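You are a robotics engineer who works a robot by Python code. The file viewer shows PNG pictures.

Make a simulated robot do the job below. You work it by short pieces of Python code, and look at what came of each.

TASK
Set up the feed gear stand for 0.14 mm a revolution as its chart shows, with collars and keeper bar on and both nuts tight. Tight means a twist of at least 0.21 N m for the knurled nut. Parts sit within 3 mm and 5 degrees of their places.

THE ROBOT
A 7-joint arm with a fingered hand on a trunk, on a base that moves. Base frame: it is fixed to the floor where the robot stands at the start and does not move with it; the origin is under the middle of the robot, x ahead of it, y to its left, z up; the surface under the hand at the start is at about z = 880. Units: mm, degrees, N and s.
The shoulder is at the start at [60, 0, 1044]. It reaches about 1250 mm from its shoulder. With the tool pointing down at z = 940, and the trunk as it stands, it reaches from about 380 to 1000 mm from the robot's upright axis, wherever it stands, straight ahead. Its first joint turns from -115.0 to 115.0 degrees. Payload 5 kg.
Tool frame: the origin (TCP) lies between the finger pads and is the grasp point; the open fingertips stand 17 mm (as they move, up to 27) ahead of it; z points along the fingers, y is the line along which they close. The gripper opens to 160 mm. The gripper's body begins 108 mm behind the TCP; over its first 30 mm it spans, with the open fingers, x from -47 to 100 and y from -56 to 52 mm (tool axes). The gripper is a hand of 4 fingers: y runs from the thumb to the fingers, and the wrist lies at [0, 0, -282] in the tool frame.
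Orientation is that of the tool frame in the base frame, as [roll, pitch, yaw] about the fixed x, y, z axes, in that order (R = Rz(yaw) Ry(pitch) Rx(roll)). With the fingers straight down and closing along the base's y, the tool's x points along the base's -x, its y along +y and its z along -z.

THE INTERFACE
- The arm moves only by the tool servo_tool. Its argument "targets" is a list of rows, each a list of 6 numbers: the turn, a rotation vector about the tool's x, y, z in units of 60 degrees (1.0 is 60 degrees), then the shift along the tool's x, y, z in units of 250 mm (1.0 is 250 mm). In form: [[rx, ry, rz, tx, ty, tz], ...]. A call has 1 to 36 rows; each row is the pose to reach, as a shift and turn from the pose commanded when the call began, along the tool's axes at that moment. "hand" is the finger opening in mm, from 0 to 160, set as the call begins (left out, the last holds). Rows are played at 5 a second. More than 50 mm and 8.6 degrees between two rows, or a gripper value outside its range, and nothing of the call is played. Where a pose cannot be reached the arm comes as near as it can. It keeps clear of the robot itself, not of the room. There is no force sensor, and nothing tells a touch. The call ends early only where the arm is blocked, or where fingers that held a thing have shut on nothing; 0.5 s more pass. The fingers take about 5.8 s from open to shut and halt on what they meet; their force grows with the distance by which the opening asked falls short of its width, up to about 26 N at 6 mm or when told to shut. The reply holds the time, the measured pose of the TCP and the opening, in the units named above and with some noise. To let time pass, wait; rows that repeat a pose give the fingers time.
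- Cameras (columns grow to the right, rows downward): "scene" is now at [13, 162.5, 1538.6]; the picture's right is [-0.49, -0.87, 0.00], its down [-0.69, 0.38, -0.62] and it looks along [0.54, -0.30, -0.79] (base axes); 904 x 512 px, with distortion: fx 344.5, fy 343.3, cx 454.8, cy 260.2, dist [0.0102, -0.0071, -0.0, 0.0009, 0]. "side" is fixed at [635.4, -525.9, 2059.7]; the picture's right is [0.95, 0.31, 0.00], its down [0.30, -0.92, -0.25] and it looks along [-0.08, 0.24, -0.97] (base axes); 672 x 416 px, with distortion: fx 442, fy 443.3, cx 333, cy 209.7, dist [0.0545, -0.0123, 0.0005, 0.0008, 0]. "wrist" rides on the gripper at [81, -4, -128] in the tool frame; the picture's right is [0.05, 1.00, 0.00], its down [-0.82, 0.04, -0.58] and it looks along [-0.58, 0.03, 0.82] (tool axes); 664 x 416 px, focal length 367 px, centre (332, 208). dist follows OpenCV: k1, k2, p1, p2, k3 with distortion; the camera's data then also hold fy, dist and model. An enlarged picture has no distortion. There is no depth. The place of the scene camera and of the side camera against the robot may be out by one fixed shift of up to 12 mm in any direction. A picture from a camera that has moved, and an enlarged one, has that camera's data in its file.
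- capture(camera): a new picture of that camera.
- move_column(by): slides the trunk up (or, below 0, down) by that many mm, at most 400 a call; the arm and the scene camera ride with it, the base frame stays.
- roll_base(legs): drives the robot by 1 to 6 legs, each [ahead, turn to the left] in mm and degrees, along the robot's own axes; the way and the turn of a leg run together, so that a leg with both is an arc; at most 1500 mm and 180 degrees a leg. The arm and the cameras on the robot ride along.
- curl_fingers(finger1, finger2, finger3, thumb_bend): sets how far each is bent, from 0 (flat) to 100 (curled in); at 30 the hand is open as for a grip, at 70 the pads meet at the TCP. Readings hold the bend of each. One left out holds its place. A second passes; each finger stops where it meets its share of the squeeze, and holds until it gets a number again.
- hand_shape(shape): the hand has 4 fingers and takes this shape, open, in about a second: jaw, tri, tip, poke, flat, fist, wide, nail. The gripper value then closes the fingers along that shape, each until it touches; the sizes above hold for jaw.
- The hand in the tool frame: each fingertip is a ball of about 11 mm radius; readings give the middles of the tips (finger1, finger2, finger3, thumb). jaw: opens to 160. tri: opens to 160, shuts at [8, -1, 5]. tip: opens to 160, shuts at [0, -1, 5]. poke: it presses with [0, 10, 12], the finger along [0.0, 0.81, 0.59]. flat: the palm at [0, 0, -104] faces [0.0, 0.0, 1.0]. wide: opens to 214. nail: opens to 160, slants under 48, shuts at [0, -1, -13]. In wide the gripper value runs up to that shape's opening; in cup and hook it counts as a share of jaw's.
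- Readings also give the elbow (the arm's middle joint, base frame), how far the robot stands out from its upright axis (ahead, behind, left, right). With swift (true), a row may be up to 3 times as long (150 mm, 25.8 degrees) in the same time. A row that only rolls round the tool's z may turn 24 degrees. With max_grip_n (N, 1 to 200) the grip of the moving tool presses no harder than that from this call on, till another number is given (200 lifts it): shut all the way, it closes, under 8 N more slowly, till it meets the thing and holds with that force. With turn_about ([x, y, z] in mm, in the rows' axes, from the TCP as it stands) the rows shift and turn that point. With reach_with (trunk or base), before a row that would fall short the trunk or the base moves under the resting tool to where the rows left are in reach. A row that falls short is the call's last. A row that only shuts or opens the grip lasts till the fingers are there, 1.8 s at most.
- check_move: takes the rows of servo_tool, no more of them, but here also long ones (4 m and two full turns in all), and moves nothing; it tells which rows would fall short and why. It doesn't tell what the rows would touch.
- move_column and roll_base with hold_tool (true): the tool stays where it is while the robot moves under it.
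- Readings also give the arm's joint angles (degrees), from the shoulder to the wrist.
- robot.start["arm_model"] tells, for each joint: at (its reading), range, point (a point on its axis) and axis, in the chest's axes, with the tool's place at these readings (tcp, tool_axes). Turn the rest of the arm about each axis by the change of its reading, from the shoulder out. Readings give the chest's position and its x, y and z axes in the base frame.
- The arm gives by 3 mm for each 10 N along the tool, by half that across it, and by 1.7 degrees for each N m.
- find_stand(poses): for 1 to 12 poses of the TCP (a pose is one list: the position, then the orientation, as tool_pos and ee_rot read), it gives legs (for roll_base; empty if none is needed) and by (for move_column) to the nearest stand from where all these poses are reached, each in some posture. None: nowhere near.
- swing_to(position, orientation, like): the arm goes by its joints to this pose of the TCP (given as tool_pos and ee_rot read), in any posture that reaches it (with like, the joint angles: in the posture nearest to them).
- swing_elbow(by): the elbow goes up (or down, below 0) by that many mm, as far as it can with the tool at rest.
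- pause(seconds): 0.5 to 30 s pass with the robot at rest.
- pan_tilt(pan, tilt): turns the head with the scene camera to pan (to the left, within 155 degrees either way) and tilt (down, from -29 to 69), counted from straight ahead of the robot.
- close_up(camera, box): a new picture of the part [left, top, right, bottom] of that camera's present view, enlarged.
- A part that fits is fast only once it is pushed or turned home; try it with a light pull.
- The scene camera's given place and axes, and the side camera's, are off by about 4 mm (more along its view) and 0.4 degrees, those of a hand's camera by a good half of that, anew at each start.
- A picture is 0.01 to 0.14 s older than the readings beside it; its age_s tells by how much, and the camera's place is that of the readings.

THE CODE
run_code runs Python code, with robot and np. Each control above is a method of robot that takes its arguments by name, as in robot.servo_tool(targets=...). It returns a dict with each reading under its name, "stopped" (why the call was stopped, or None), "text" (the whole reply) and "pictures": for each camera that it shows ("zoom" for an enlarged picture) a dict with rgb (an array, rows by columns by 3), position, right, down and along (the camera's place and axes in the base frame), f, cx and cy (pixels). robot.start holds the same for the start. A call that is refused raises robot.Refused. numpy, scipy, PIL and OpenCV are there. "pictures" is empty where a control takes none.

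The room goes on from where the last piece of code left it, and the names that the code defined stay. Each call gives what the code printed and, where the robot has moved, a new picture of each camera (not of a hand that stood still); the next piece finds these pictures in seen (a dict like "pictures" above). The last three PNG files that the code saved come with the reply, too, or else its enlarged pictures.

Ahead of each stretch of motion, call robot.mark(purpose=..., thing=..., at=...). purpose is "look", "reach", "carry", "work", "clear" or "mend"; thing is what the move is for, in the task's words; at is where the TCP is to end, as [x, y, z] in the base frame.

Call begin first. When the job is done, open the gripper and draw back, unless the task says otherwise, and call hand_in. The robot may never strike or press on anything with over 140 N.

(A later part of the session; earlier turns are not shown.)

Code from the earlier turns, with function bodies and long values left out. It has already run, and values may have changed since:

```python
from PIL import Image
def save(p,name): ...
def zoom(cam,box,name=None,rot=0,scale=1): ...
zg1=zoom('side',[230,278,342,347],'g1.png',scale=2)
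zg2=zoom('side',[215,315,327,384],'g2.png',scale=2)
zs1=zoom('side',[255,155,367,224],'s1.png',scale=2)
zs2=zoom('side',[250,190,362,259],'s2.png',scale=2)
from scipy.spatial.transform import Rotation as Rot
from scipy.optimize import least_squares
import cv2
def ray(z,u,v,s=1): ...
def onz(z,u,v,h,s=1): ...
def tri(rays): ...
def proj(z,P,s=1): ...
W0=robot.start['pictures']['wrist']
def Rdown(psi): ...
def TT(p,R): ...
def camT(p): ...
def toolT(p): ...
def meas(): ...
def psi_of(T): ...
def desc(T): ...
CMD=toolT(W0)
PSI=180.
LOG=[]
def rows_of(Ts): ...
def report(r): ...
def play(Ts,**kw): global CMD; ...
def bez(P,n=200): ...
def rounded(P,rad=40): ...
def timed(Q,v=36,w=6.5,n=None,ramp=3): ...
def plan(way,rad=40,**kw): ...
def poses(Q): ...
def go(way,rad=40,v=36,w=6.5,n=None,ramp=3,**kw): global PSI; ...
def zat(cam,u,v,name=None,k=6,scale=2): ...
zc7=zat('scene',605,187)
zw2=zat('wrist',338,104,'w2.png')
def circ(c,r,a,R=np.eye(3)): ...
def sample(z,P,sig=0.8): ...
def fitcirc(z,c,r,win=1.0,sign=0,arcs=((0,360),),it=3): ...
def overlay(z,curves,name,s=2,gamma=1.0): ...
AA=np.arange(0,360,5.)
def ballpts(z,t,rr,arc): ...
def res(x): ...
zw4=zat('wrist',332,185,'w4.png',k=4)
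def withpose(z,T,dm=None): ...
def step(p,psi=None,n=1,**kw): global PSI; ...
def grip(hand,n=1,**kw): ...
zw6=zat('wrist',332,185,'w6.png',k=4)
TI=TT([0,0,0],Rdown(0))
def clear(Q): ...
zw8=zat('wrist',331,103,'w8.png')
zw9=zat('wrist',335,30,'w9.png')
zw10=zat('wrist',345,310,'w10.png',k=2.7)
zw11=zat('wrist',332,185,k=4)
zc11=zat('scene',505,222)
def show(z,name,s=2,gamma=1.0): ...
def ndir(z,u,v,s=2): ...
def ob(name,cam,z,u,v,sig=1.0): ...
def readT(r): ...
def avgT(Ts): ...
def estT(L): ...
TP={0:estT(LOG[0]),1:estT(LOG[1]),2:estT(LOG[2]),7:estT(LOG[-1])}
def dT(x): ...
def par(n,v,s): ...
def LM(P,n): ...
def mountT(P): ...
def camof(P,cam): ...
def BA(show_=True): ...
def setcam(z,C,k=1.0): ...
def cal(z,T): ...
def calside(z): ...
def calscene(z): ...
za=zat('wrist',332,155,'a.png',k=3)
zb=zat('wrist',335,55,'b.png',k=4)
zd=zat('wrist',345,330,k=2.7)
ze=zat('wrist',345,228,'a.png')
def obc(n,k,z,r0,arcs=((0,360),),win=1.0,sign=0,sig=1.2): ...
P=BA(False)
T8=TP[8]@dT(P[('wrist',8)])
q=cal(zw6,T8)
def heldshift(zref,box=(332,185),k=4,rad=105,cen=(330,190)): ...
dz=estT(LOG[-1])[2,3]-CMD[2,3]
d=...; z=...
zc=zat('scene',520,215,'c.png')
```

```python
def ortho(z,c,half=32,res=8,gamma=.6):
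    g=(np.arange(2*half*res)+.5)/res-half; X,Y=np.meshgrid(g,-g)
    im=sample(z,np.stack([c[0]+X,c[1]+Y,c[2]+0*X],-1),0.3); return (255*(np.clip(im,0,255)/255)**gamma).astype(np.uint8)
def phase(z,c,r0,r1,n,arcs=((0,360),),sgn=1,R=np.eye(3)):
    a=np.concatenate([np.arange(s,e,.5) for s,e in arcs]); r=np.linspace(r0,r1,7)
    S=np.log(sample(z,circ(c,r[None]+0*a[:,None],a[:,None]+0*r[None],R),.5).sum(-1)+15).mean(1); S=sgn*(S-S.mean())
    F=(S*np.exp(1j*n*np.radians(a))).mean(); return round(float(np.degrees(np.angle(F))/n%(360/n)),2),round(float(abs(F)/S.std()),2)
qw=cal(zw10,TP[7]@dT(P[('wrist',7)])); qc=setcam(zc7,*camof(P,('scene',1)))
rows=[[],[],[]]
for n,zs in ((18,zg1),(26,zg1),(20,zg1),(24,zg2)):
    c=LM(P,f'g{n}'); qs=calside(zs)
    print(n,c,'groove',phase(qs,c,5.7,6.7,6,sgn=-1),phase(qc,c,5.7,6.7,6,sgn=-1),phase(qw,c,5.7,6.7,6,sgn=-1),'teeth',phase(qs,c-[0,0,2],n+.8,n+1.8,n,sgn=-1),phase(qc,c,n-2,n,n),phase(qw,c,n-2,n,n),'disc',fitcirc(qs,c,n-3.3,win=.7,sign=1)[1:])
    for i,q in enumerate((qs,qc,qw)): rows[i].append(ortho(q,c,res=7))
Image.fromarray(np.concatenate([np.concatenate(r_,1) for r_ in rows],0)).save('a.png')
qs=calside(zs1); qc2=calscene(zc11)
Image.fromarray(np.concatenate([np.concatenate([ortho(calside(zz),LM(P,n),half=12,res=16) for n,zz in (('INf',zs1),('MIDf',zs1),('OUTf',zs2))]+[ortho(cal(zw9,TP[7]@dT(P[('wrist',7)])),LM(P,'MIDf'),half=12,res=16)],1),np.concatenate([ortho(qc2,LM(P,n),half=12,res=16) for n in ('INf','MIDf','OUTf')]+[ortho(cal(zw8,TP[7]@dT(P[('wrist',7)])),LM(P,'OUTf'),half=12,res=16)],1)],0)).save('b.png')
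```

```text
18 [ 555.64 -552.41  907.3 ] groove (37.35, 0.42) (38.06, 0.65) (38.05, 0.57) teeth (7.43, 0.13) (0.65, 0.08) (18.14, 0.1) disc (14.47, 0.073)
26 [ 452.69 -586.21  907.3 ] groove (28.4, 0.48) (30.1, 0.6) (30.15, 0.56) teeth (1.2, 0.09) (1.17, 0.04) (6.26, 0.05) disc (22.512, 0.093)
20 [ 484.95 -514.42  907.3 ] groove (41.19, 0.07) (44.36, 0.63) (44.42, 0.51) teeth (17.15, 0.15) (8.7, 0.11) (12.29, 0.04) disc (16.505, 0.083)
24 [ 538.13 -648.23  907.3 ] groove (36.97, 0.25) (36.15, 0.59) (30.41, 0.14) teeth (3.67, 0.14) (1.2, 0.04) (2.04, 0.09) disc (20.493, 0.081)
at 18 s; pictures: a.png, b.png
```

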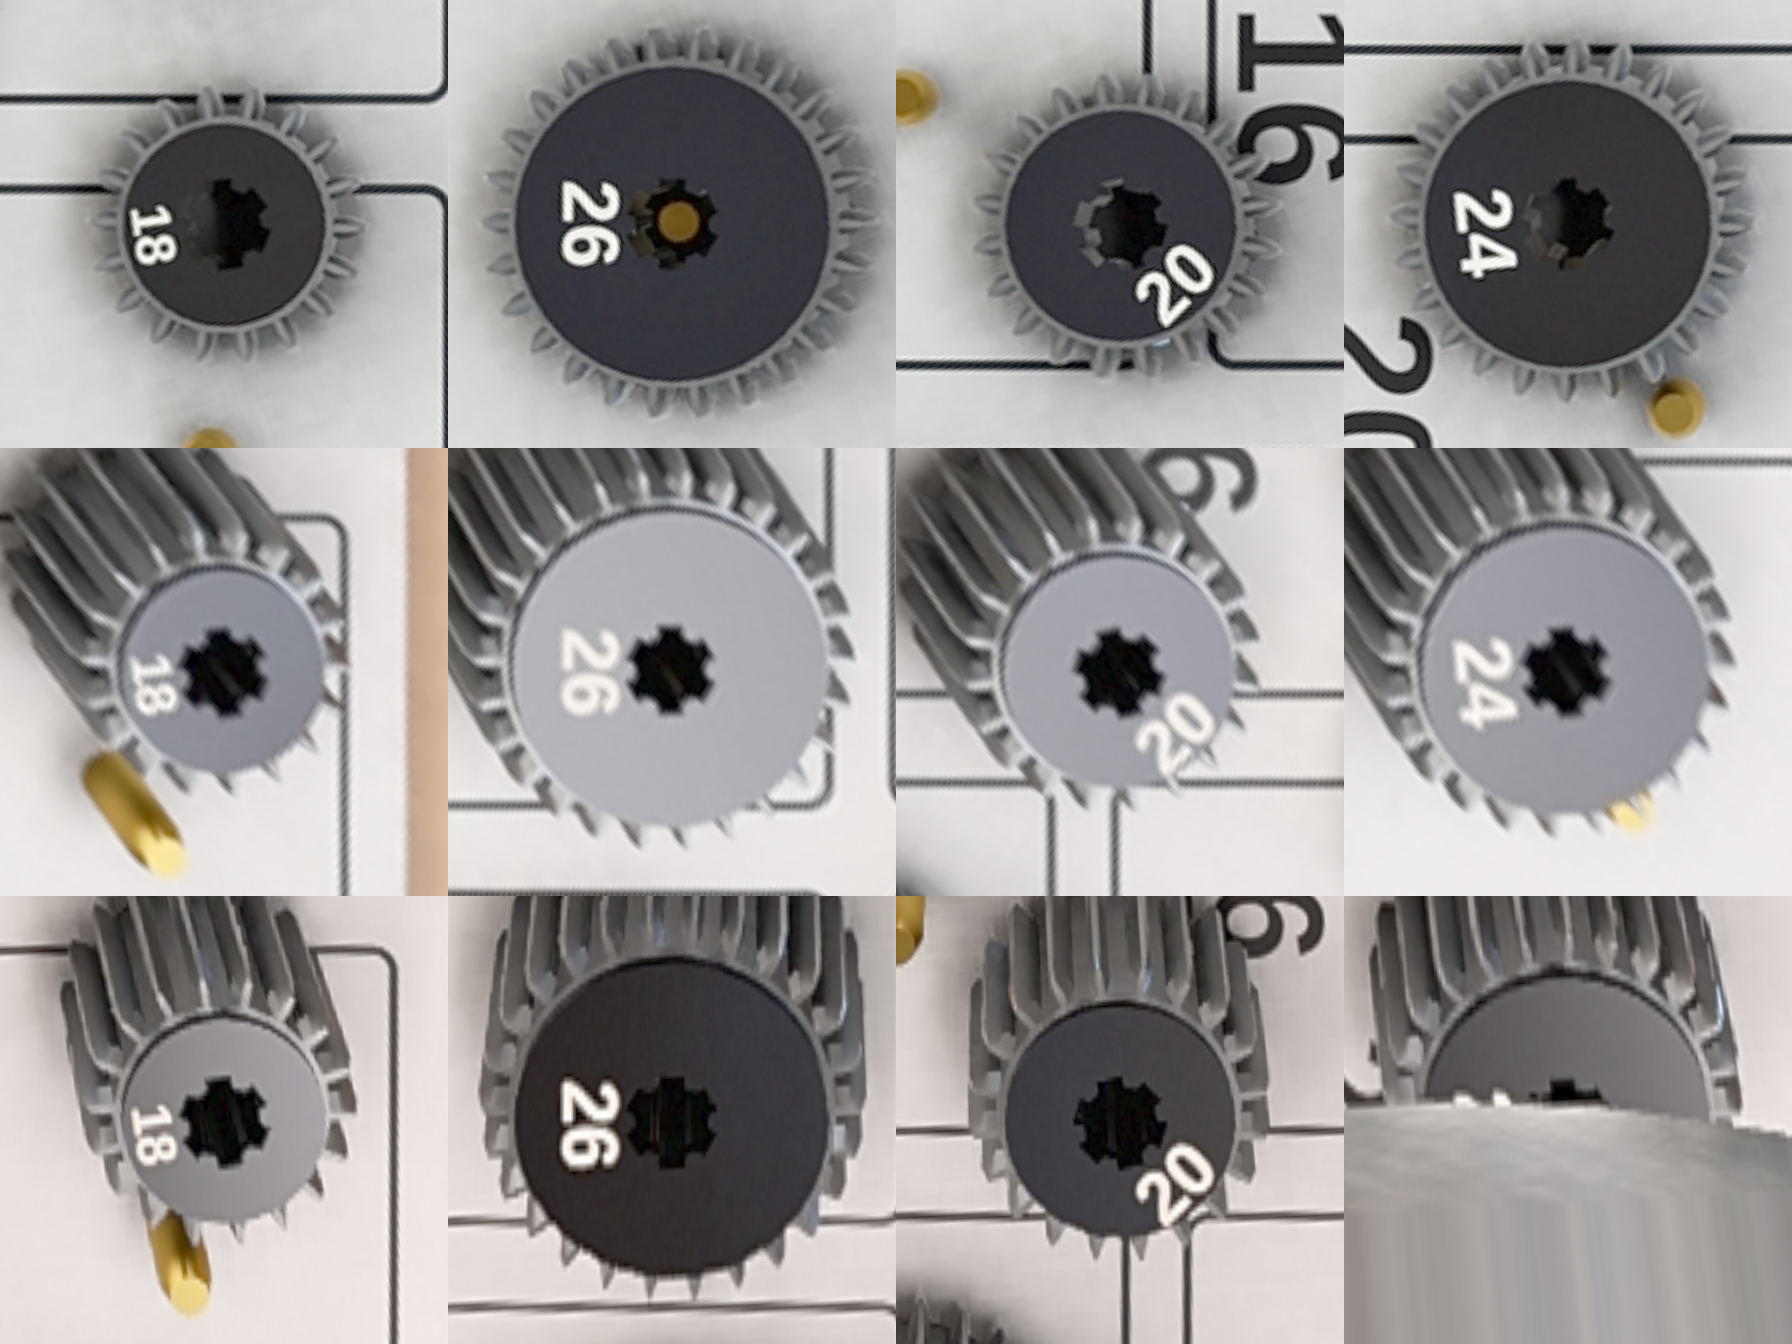

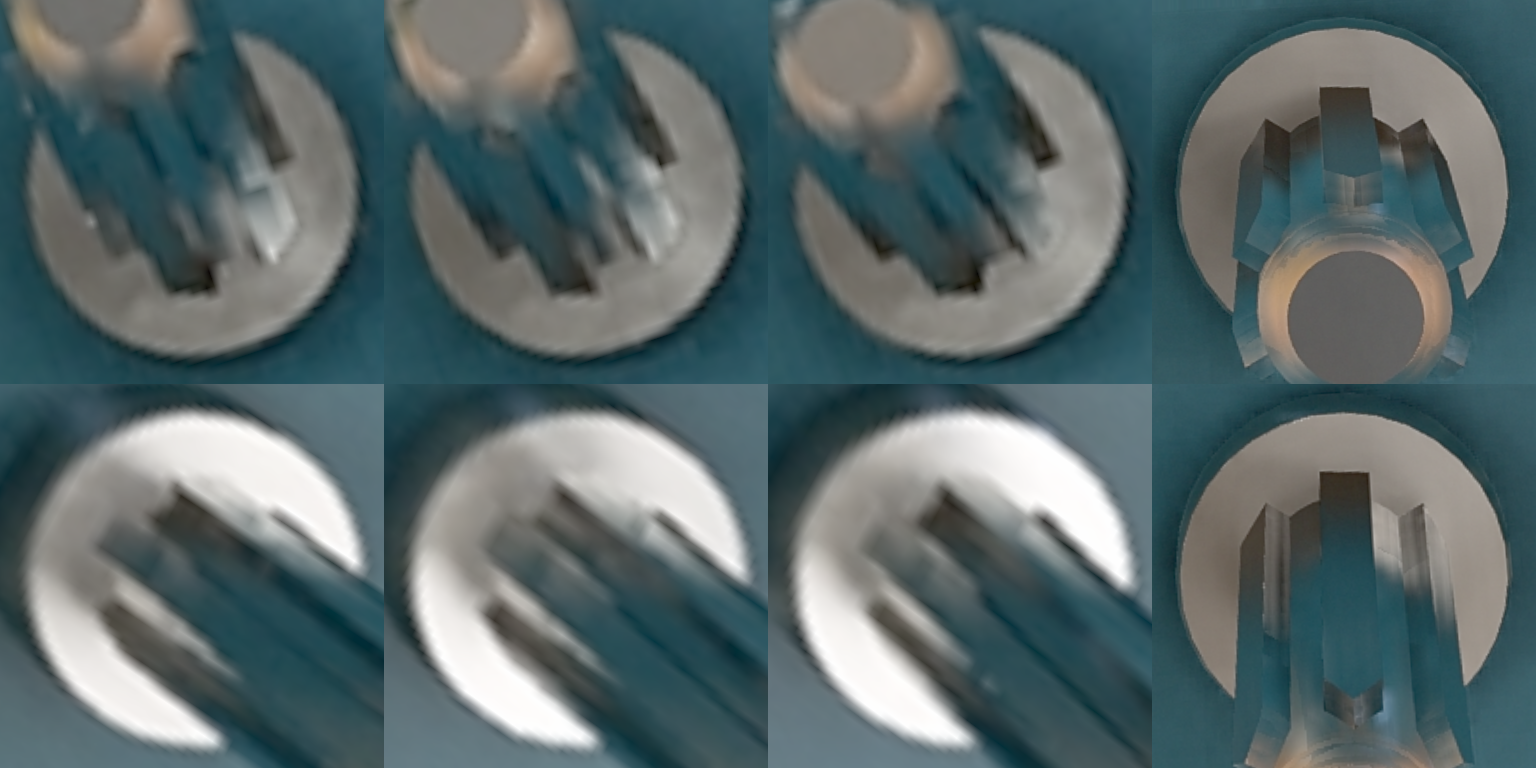

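```python
OFF=np.array([0.6,-0.6,-0.3])
def grasp_cmd(c,psi,ztop=2.0): return np.array(c)+Rdown(psi)@np.array([0,0.4,-ztop])-OFF
robot.mark(purpose='clear',thing='collar on the OUT shaft',at=[471.5,-300,985])
grip(31)
g=grasp_cmd(LM(P,'g18'),98); psi=97.8
way=[[471.55,-300.05,1005,90],[g[0],g[1],985,psi],[*g,psi]]
Q=plan(way,rad=[32,45],v=28,ramp=4); print(len(Q),clear(Q)); print(Q[-6:]); print(robot.check_move(targets=rows_of(poses(Q)))['text'])
robot.mark(purpose='reach',thing='gear A (18 teeth)',at=[float(x) for x in g])
r=go(way,rad=[32,45],v=28,ramp=4,hand=50)
za=zat('wrist',332,180,'a.png',k=3); zs=zat('side',300,325,'b.png',k=4)
T=estT(LOG[-1]); q=cal(za,T); c,rr,e=fitcirc(q,LM(P,'g18'),14.5,win=1.0); print(c,rr,e,np.linalg.inv(T)@np.r_[c,1])
```

```text
t 19.9 stopped None gap 30.8 tips [[30.2, 119.0, -9.4], [0.0, 26.3, 6.3], [-30.4, 120.2, -11.1], [0.5, -28.2, 4.3]] bend [7.0, 63.0, 6.0, 62.0]
 read [472.7, -300.1, 921.3] [-179.8, 0.3, 90.3] q [21.9, 15.3, -16.0, 123.0, 5.8, 42.4, -41.9] chest [-0.9, 0.5, 1045.0]
 cmd  p=[ 471.55 -300.05  921.6 ] psi=90.00 zaxis_deg=[0. 0.]
 meas p=[ 472.55 -301.42  922.37] psi=90.38 zaxis_deg=[-0.13 -0.2 ]  d [ 1.   -1.37  0.77]
18 11.29718138125204
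[[ 547.4  -527.63  984.15   97.05]
 [ 553.84 -546.96  965.49   97.65]
 [ 555.43 -551.73  941.44   97.8 ]
 [ 555.44 -551.75  923.75   97.8 ]
 [ 555.44 -551.75  913.14   97.8 ]
 [ 555.44 -551.75  909.6    97.8 ]]
every row is in reach
fingertips at the last pose, as now bent (base frame): [[670.0, -507.0, 920.0], [582.0, -550.0, 904.0], [679.0, -566.0, 921.0], [528.0, -557.0, 906.0]]
t 23.8 stopped None gap 50.3 tips [[29.5, 124.9, -14.9], [-0.3, 35.8, 5.4], [-29.7, 125.0, -15.2], [0.2, -37.7, 4.0]] bend [2.0, 58.0, 1.0, 57.0]
 read [555.8, -552.8, 910.1] [-180.0, -0.2, 97.8] q [27.4, 41.2, -31.7, 86.6, 23.8, 59.1, -72.8] chest [-1.1, 0.5, 1044.7]
 cmd  p=[ 555.44 -551.75  909.6 ] psi=97.80 zaxis_deg=[0. 0.]
 meas p=[ 556.62 -553.47  910.44] psi=97.70 zaxis_deg=[-0.    0.12]  d [ 1.18 -1.72  0.84]
[ 555.12 -551.83  907.3 ] 14.649 0.076 [ 0.94 -0.71  2.75  1.  ]
at 24 s; pictures: scene, wrist, side, a.png, b.png
```

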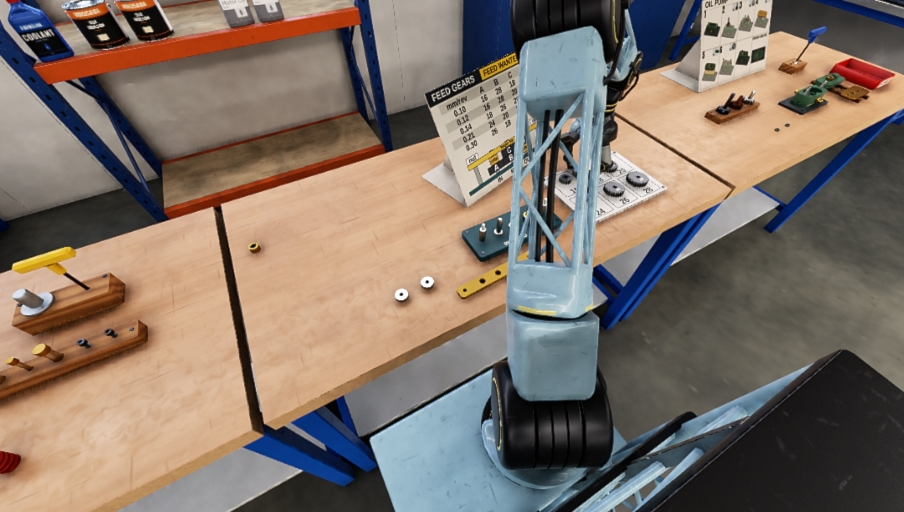

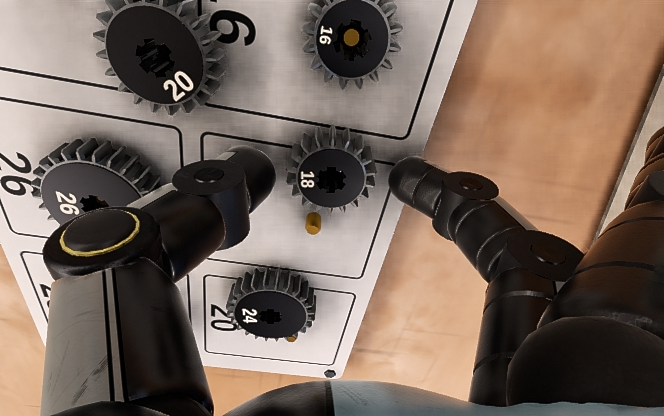

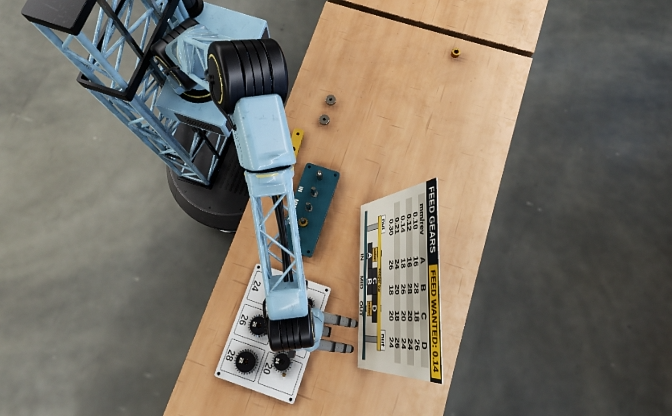

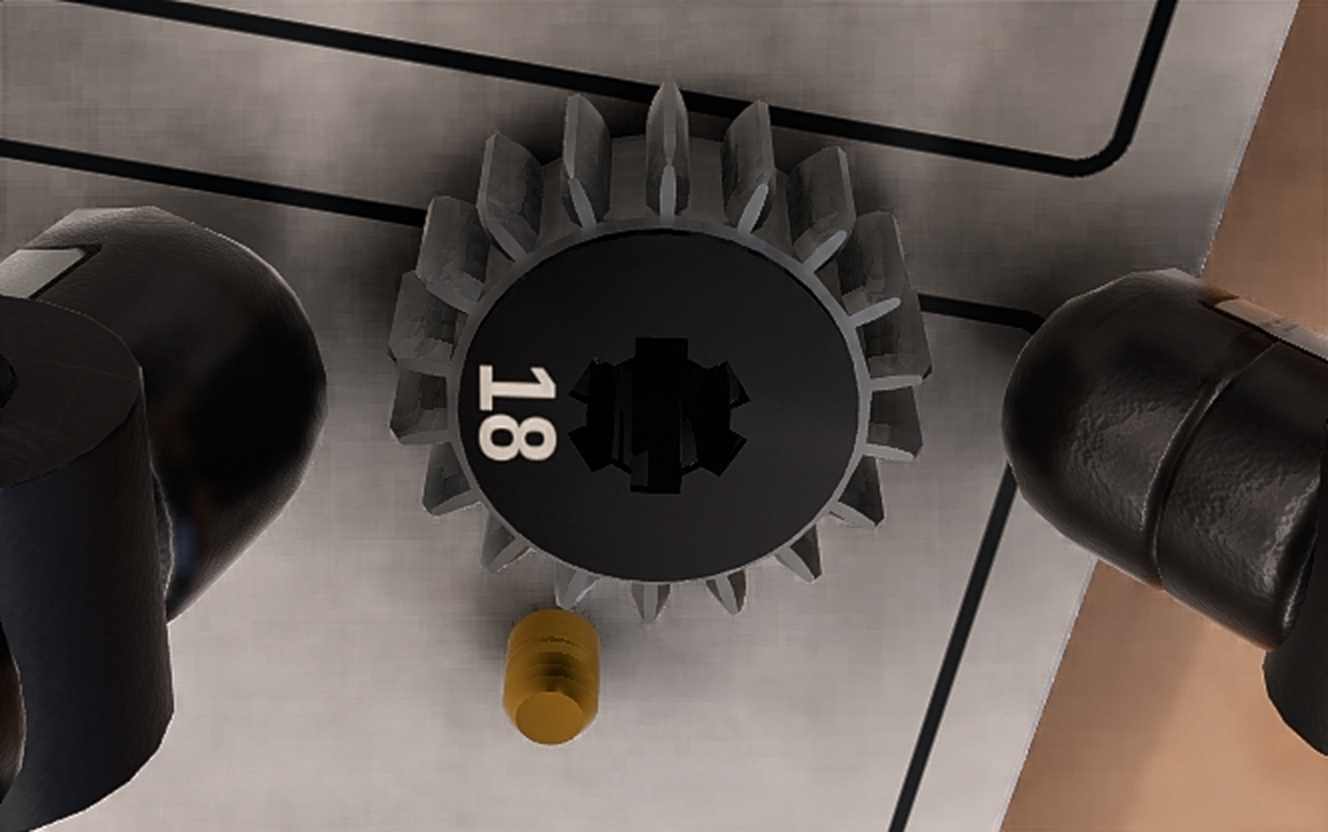

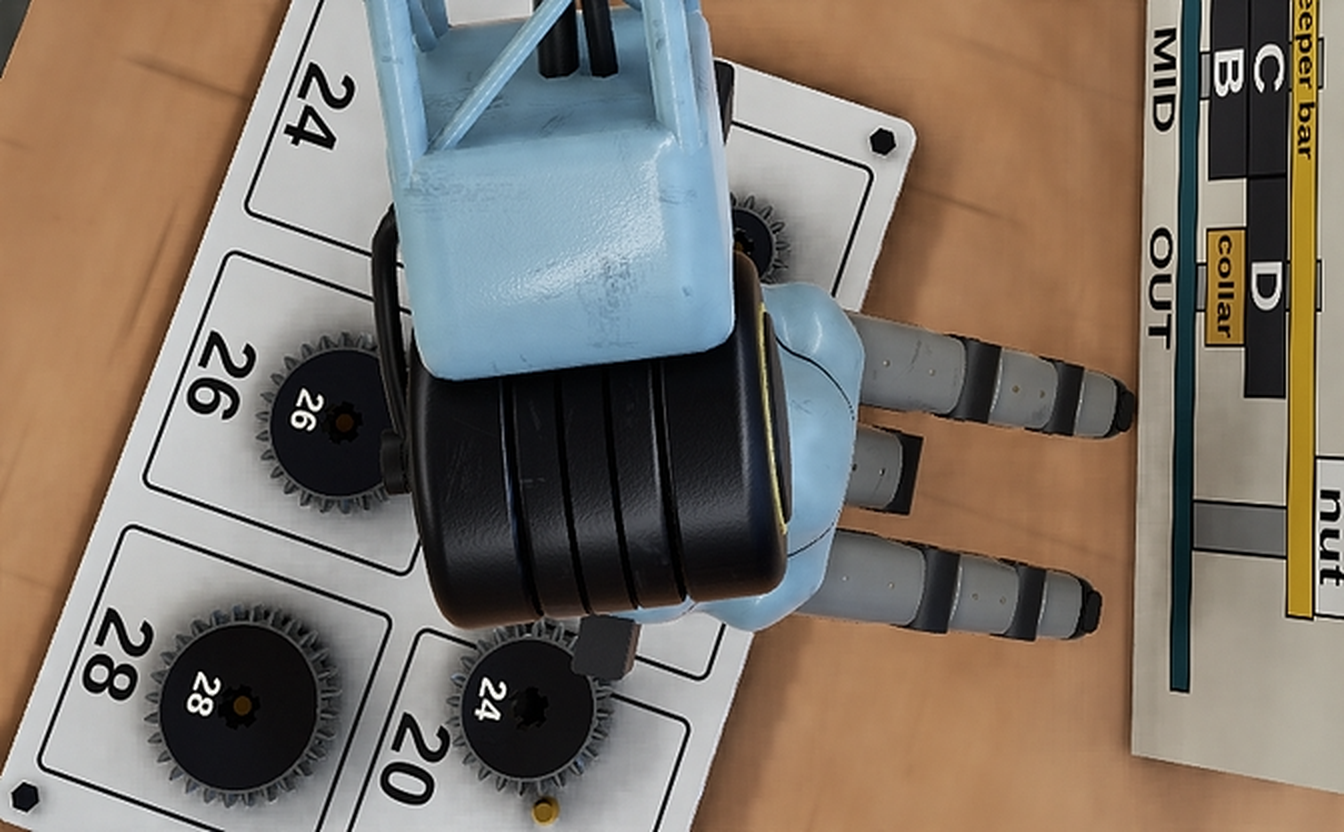

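```python
def newpose(k):
    TP[k]=estT(LOG[-1]); par(('wrist',k),[0]*6,[.6,.6,.6,.12,.12,.12])
def look(X,T=None,k=5,name=None):
    T=estT(LOG[-1]) if T is None else T
    u,v=proj(cal(W0,T),X); return zat('wrist',u,v,name,k=k)
def Tof(k): return TP[k]@dT(P[('wrist',k)])
newpose(9)
for n in (16,18,20,24):
    z=look(LM(P,f'g{n}'),k=4); obc(f'g{n}',9,z,n-3.5,win=1.2,sign=1,sig=1.5)
ob('peg18',('wrist',9),za,549,718,1.5)
P=BA(False); MN=mountT(P)
for k in ('mount','stand','zf','zg',('wrist',9)): print(k,P[k])
T=Tof(9); print(desc(T)); q=cal(za,T); c,rr,e=fitcirc(q,LM(P,'g18'),14.5,win=.6,sign=1); print(c,rr,e,np.linalg.inv(T)@np.r_[c,1], phase(q,c,5.6,6.4,6,sgn=-1))
def gearcurves(c,n,th,R=np.eye(3)):
    out=[circ(c,n-3.5+0*AA,AA,R)]
    for k in range(6):
        a=np.radians(th+60*k); e=np.array([np.cos(a),np.sin(a),0]);t=np.array([-np.sin(a),np.cos(a),0])
        out.append(np.array([c+R@(e*6.55+t*s) for s in np.linspace(-1.85,1.85,5)]))
    return out
overlay(q,gearcurves(c,18,38.05)+[circ(c-[0,0,16],15.5+0*AA,AA)],'a.png',gamma=.6)
```

```text
g16 [-0.66  0.34  0.  ] 12.51 0.021
g18 [-0.52  0.58  0.  ] 14.644 0.074
g20 [-0.42  0.18  0.  ] 16.603 0.052
g24 [-0.45  0.24  0.  ] 20.526 0.09
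worst [(('g20', ('scene', 0)), np.float64(1.3)), (('b01', ('scene', 1)), np.float64(1.0)), (('g24', ('scene', 1)), np.float64(1.0)), (('b01', 'side'), np.float64(0.9)), (('peg18', 'side'), np.float64(0.9))]
mount [ 1.23 -0.78 -6.74 -0.13  0.22 -0.01  0.  ]
stand [ 471.37 -255.99    0.  ]
zf [903.06]
zg [907.19]
('wrist', 9) [-0.2   0.25 -0.04 -0.02  0.06  0.05]
p=[ 556.23 -552.84  910.09] psi=97.71 zaxis_deg=[0.   0.16]
[ 555.4  -552.1   907.19] 14.653 0.061 [ 0.84 -0.73  2.91  1.  ] (38.77, 0.58)
at 24 s; pictures: a.png
```

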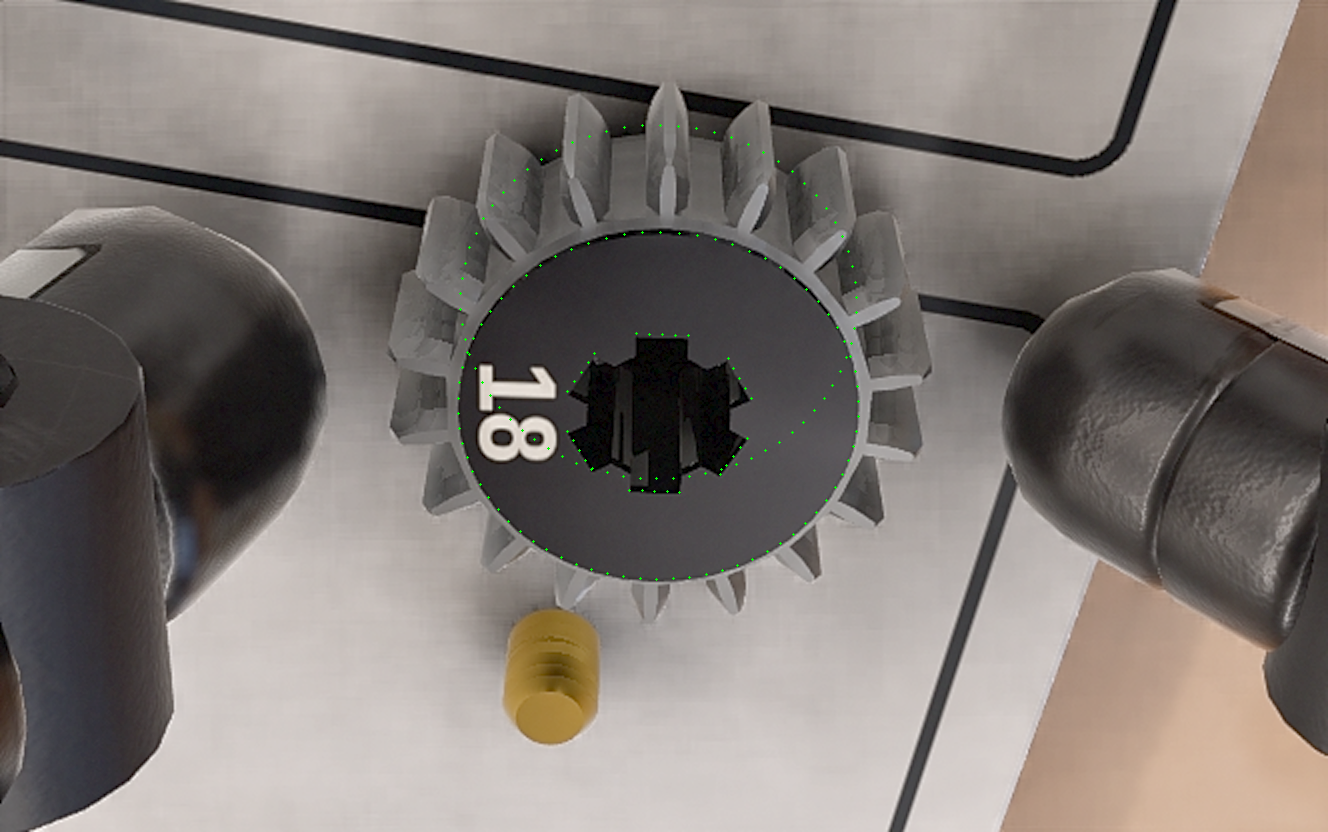

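```python
step(CMD[:3,3]+CMD[:3,:3]@np.array([0.8,-0.3,0.5]),hand=0,max_grip_n=15)
def edgepts(z,c,r,win,sign,arcs,R=np.eye(3),da=2.):
    a=np.concatenate([np.arange(s,e,da) for s,e in arcs]); rr=r+np.linspace(-win,win,81)
    Pp=circ(c,rr[None,:]+0*a[:,None],a[:,None]+0*rr[None,:],R); g=np.gradient(sample(z,Pp,.6),axis=1)
    sc=np.linalg.norm(g,axis=-1) if sign==0 else sign*g.sum(-1)
    return Pp[np.arange(len(a)),sc.argmax(1)],a
def inhand(n,name='a.png',z=None):
    if z is None: z=zat('wrist',332,178,k=min(3.6,66/(n+2)))
    q=cal(z,TI); r0=n-3.5
    c,rr,e=fitcirc(q,[0,0.5,-2.3],r0,win=1.5,sign=1,it=4,arcs=((80,280),))
    E,a=edgepts(q,c,rr,.6,1,((0,360),)); D=E-q['position']
    def rs(x):
        R=Rot.from_rotvec(np.radians([x[3],x[4],0])).as_matrix(); nn=R[:,2]
        cc=x[:3]-np.where((np.cos(np.radians(a))>r0/83),.5,0)[:,None]*nn
        X=q['position']+D*(((cc-q['position'])@nn)/(D@nn))[:,None]
        return np.r_[np.linalg.norm(X-cc,axis=1)-r0,x[3:]*.01]
    f=least_squares(rs,np.r_[c,0,0],loss='cauchy',f_scale=.05); R=Rot.from_rotvec(np.radians([f.x[3],f.x[4],0])).as_matrix()
    th,st=phase(q,f.x[:3],5.6,6.3,6,sgn=-1,R=R); th=(th+30)%60-30
    print('in hand (x,-y,-z)',f.x[:3],'tilt',f.x[3:],'res',np.median(np.abs(f.fun)).round(3),'groove',round(th,2),st)
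    overlay(q,gearcurves(f.x[:3],n,th,R)+[circ(f.x[:3]-15.5*R[:,2],n-2.5+0*AA,AA,R)],name,gamma=.6)
    return f.x[:3],f.x[3:],th,z
_=inhand(18,'b.png',za)
hc,ht,hth,zh=inhand(18)
```

```text
t 25.5 stopped None gap 35.9 tips [[29.9, 111.2, -4.4], [0.3, 27.4, 4.8], [-30.7, 111.9, -3.9], [-0.8, -30.0, 3.7]] bend [14.0, 62.0, 13.0, 61.0]
 read [555.5, -552.4, 910.6] [-179.6, -0.1, 97.6] q [27.2, 41.2, -31.8, 86.7, 23.5, 59.2, -72.6] chest [-1.1, 0.5, 1044.6]
 cmd  p=[ 555.03 -551.    909.1 ] psi=97.80 zaxis_deg=[0. 0.]
 meas p=[ 556.45 -553.48  910.23] psi=97.67 zaxis_deg=[-0.37 -0.02]  d [ 1.42 -2.48  1.13]
in hand (x,-y,-z) [ 0.91  0.72 -2.63] tilt [-0.06  0.81] res 0.025 groove 1.07 0.59
in hand (x,-y,-z) [ 0.16  0.24 -2.21] tilt [-0.57  0.82] res 0.021 groove 0.5 0.58
at 26 s; pictures: scene, wrist, side, b.png, a.png
```

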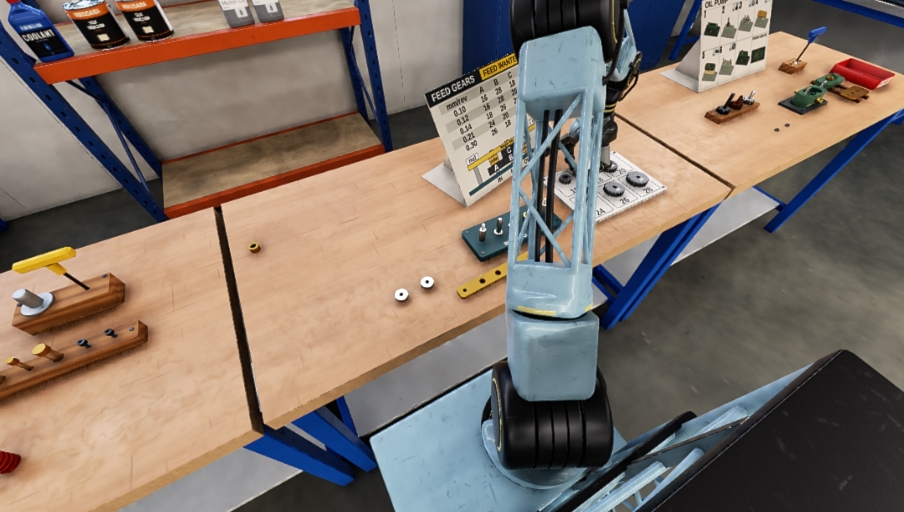

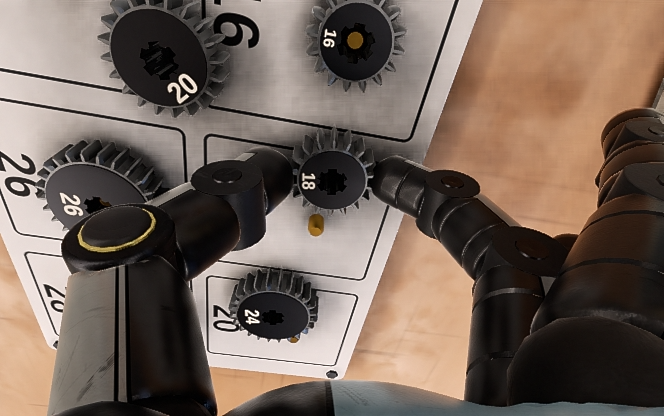

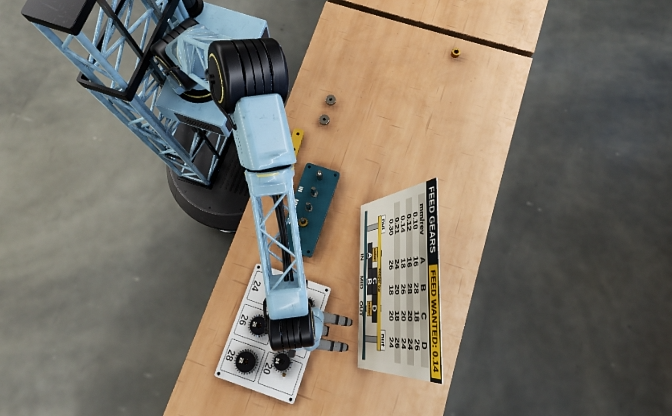

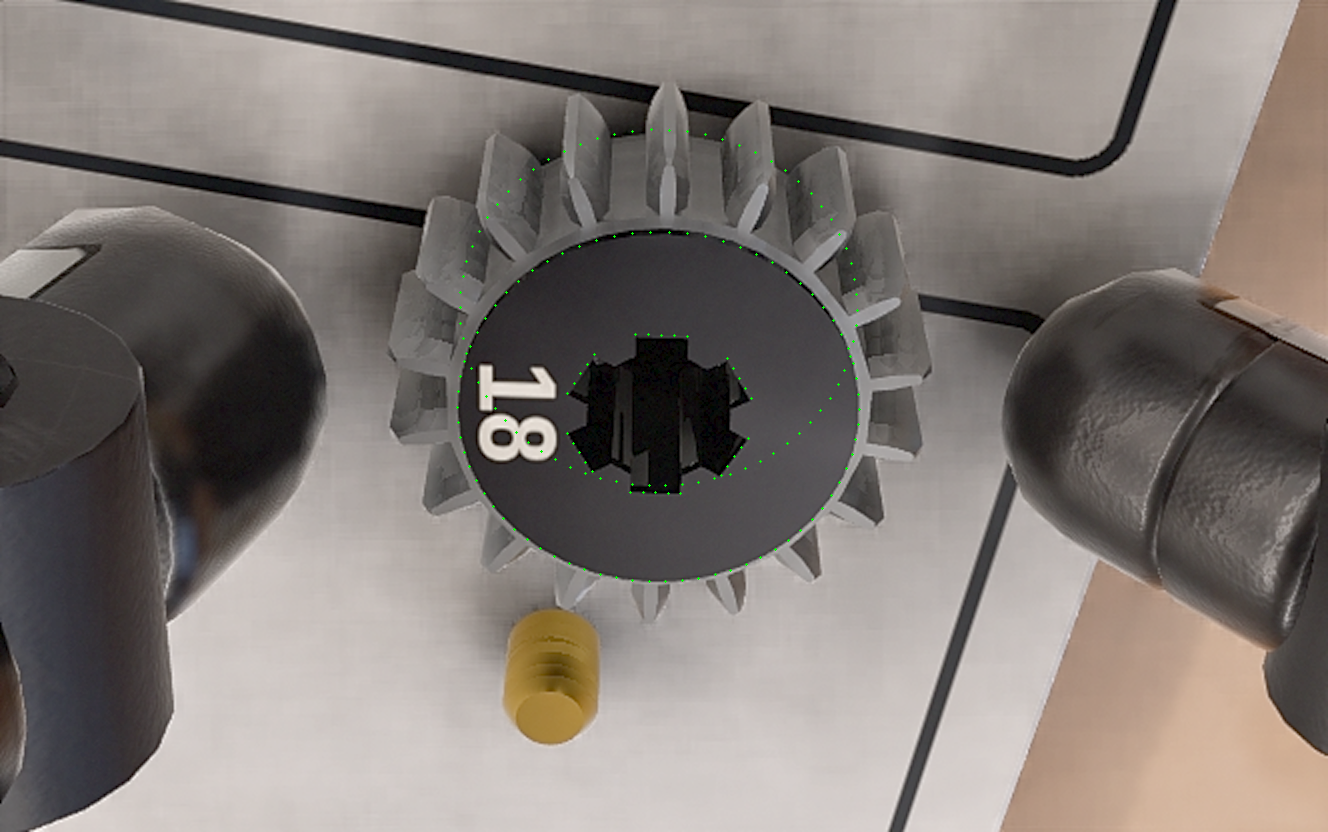

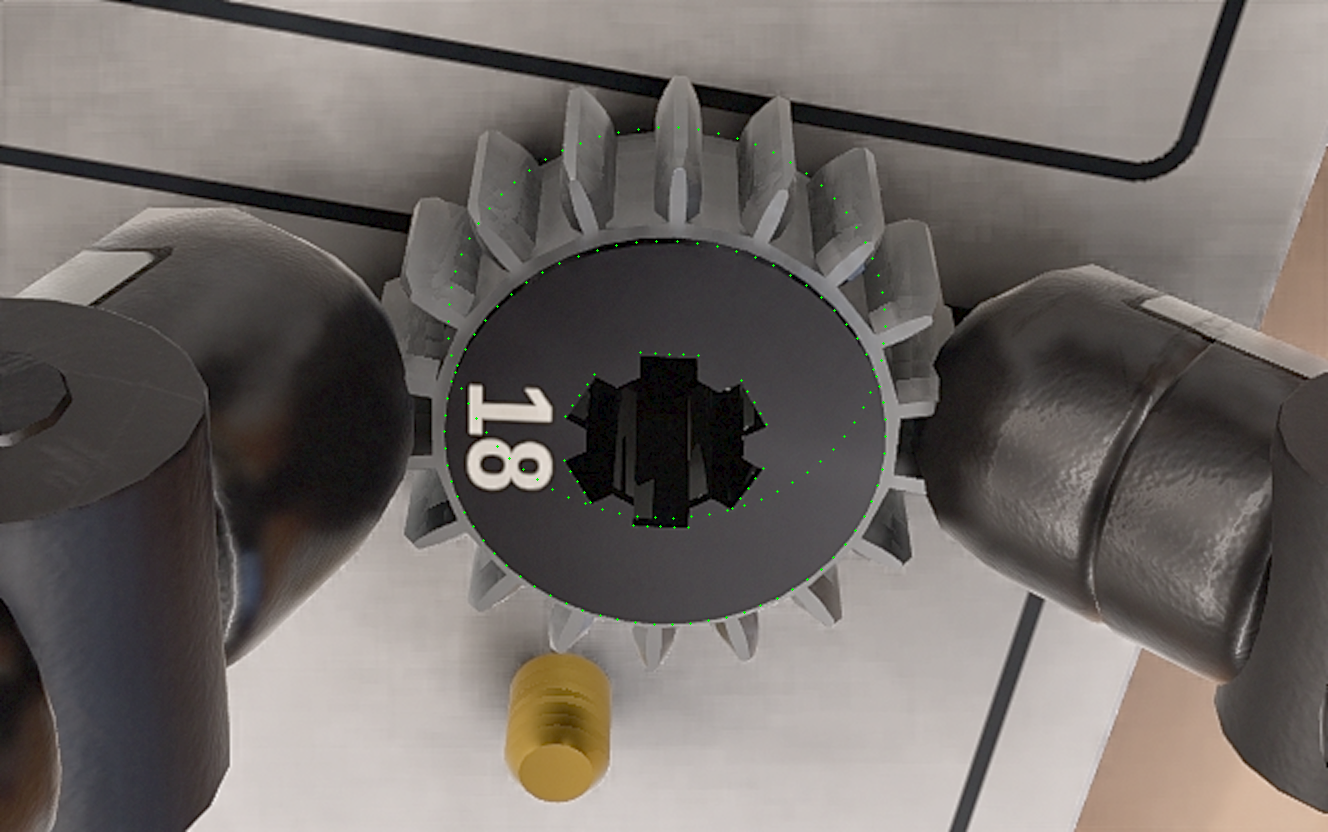

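```python
def inhand(n,name='a.png',z=None,thick=.8):
    if z is None: z=zat('wrist',332,178,k=min(3.6,66/(n+2)))
    q=cal(z,TI); r0=n-3.5
    c,rr,e=fitcirc(q,[0,0.5,-2.3],r0,win=1.5,sign=1,it=4,arcs=((80,280),))
    E,a=edgepts(q,c,rr,.7,1,((0,360),)); D=E-q['position']
    def rs(x):
        R=Rot.from_rotvec(np.radians([x[3],x[4],0])).as_matrix(); nn=R[:,2]
        cc=x[:3]-np.where((np.cos(np.radians(a))>r0/83),thick,0)[:,None]*nn
        X=q['position']+D*(((cc-q['position'])@nn)/(D@nn))[:,None]
        return np.r_[np.linalg.norm(X-cc,axis=1)-r0,x[3:]*.01]
    f=least_squares(rs,np.r_[c,0,0],loss='cauchy',f_scale=.05); R=Rot.from_rotvec(np.radians([f.x[3],f.x[4],0])).as_matrix()
    th,st=phase(q,f.x[:3],5.6,6.3,6,sgn=-1,R=R); th=(th+30)%60-30
    print('in hand (x,-y,-z)',f.x[:3],'tilt',f.x[3:],'res',np.median(np.abs(f.fun)).round(3),'groove',round(th,2),st)
    overlay(q,gearcurves(f.x[:3],n,th,R)+[circ(f.x[:3]-15.2*R[:,2],n-2.6+0*AA,AA,R)],name,gamma=.6)
    return f.x[:3],f.x[3:],th,z
hc,ht,hth,zh=inhand(18,z=zh)
def place_cmd(top,psi,hc): return np.array(top)-Rot.from_euler('z',psi,degrees=True).apply(hc)-OFF
g=place_cmd(LM(P,'INt')+[0,0,19],90,hc); p0=CMD[:3,3].copy()
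way=[[p0[0],p0[1],1000,PSI],[g[0],g[1],1005,89.7],[*g,89.7]]
robot.mark(purpose='carry',thing='gear A (18 teeth) onto the IN shaft',at=[float(g[0]),float(g[1]),921.5])
r=go(way,rad=[60,32],v=27,ramp=4)
hc,ht,hth,zh=inhand(18); zc=zat('scene',505,210,'c.png')
```

```text
in hand (x,-y,-z) [ 0.04  0.23 -2.27] tilt [-0.54  0.32] res 0.02 groove 0.5 0.59
t 29.9 stopped None gap 34.9 tips [[30.1, 94.2, 3.3], [0.1, 26.2, 6.1], [-30.1, 95.2, 4.7], [-0.4, -28.7, 3.3]] bend [27.0, 62.0, 26.0, 61.0]
 read [471.0, -212.1, 968.8] [179.9, 0.0, 89.6] q [-6.2, 7.7, -35.6, 127.1, 6.2, 46.8, -33.1] chest [-0.8, 0.5, 1045.4]
 cmd  p=[ 471.   -211.39  969.93] psi=89.70 zaxis_deg=[0. 0.]
 meas p=[ 471.2  -210.12  969.48] psi=89.68 zaxis_deg=[0.16 0.09]  d [ 0.19  1.28 -0.45]
in hand (x,-y,-z) [ 0.05 -0.22 -2.74] tilt [-0.12  0.26] res 0.022 groove 1.25 0.46
at 30 s; pictures: scene, wrist, side, a.png, c.png
```

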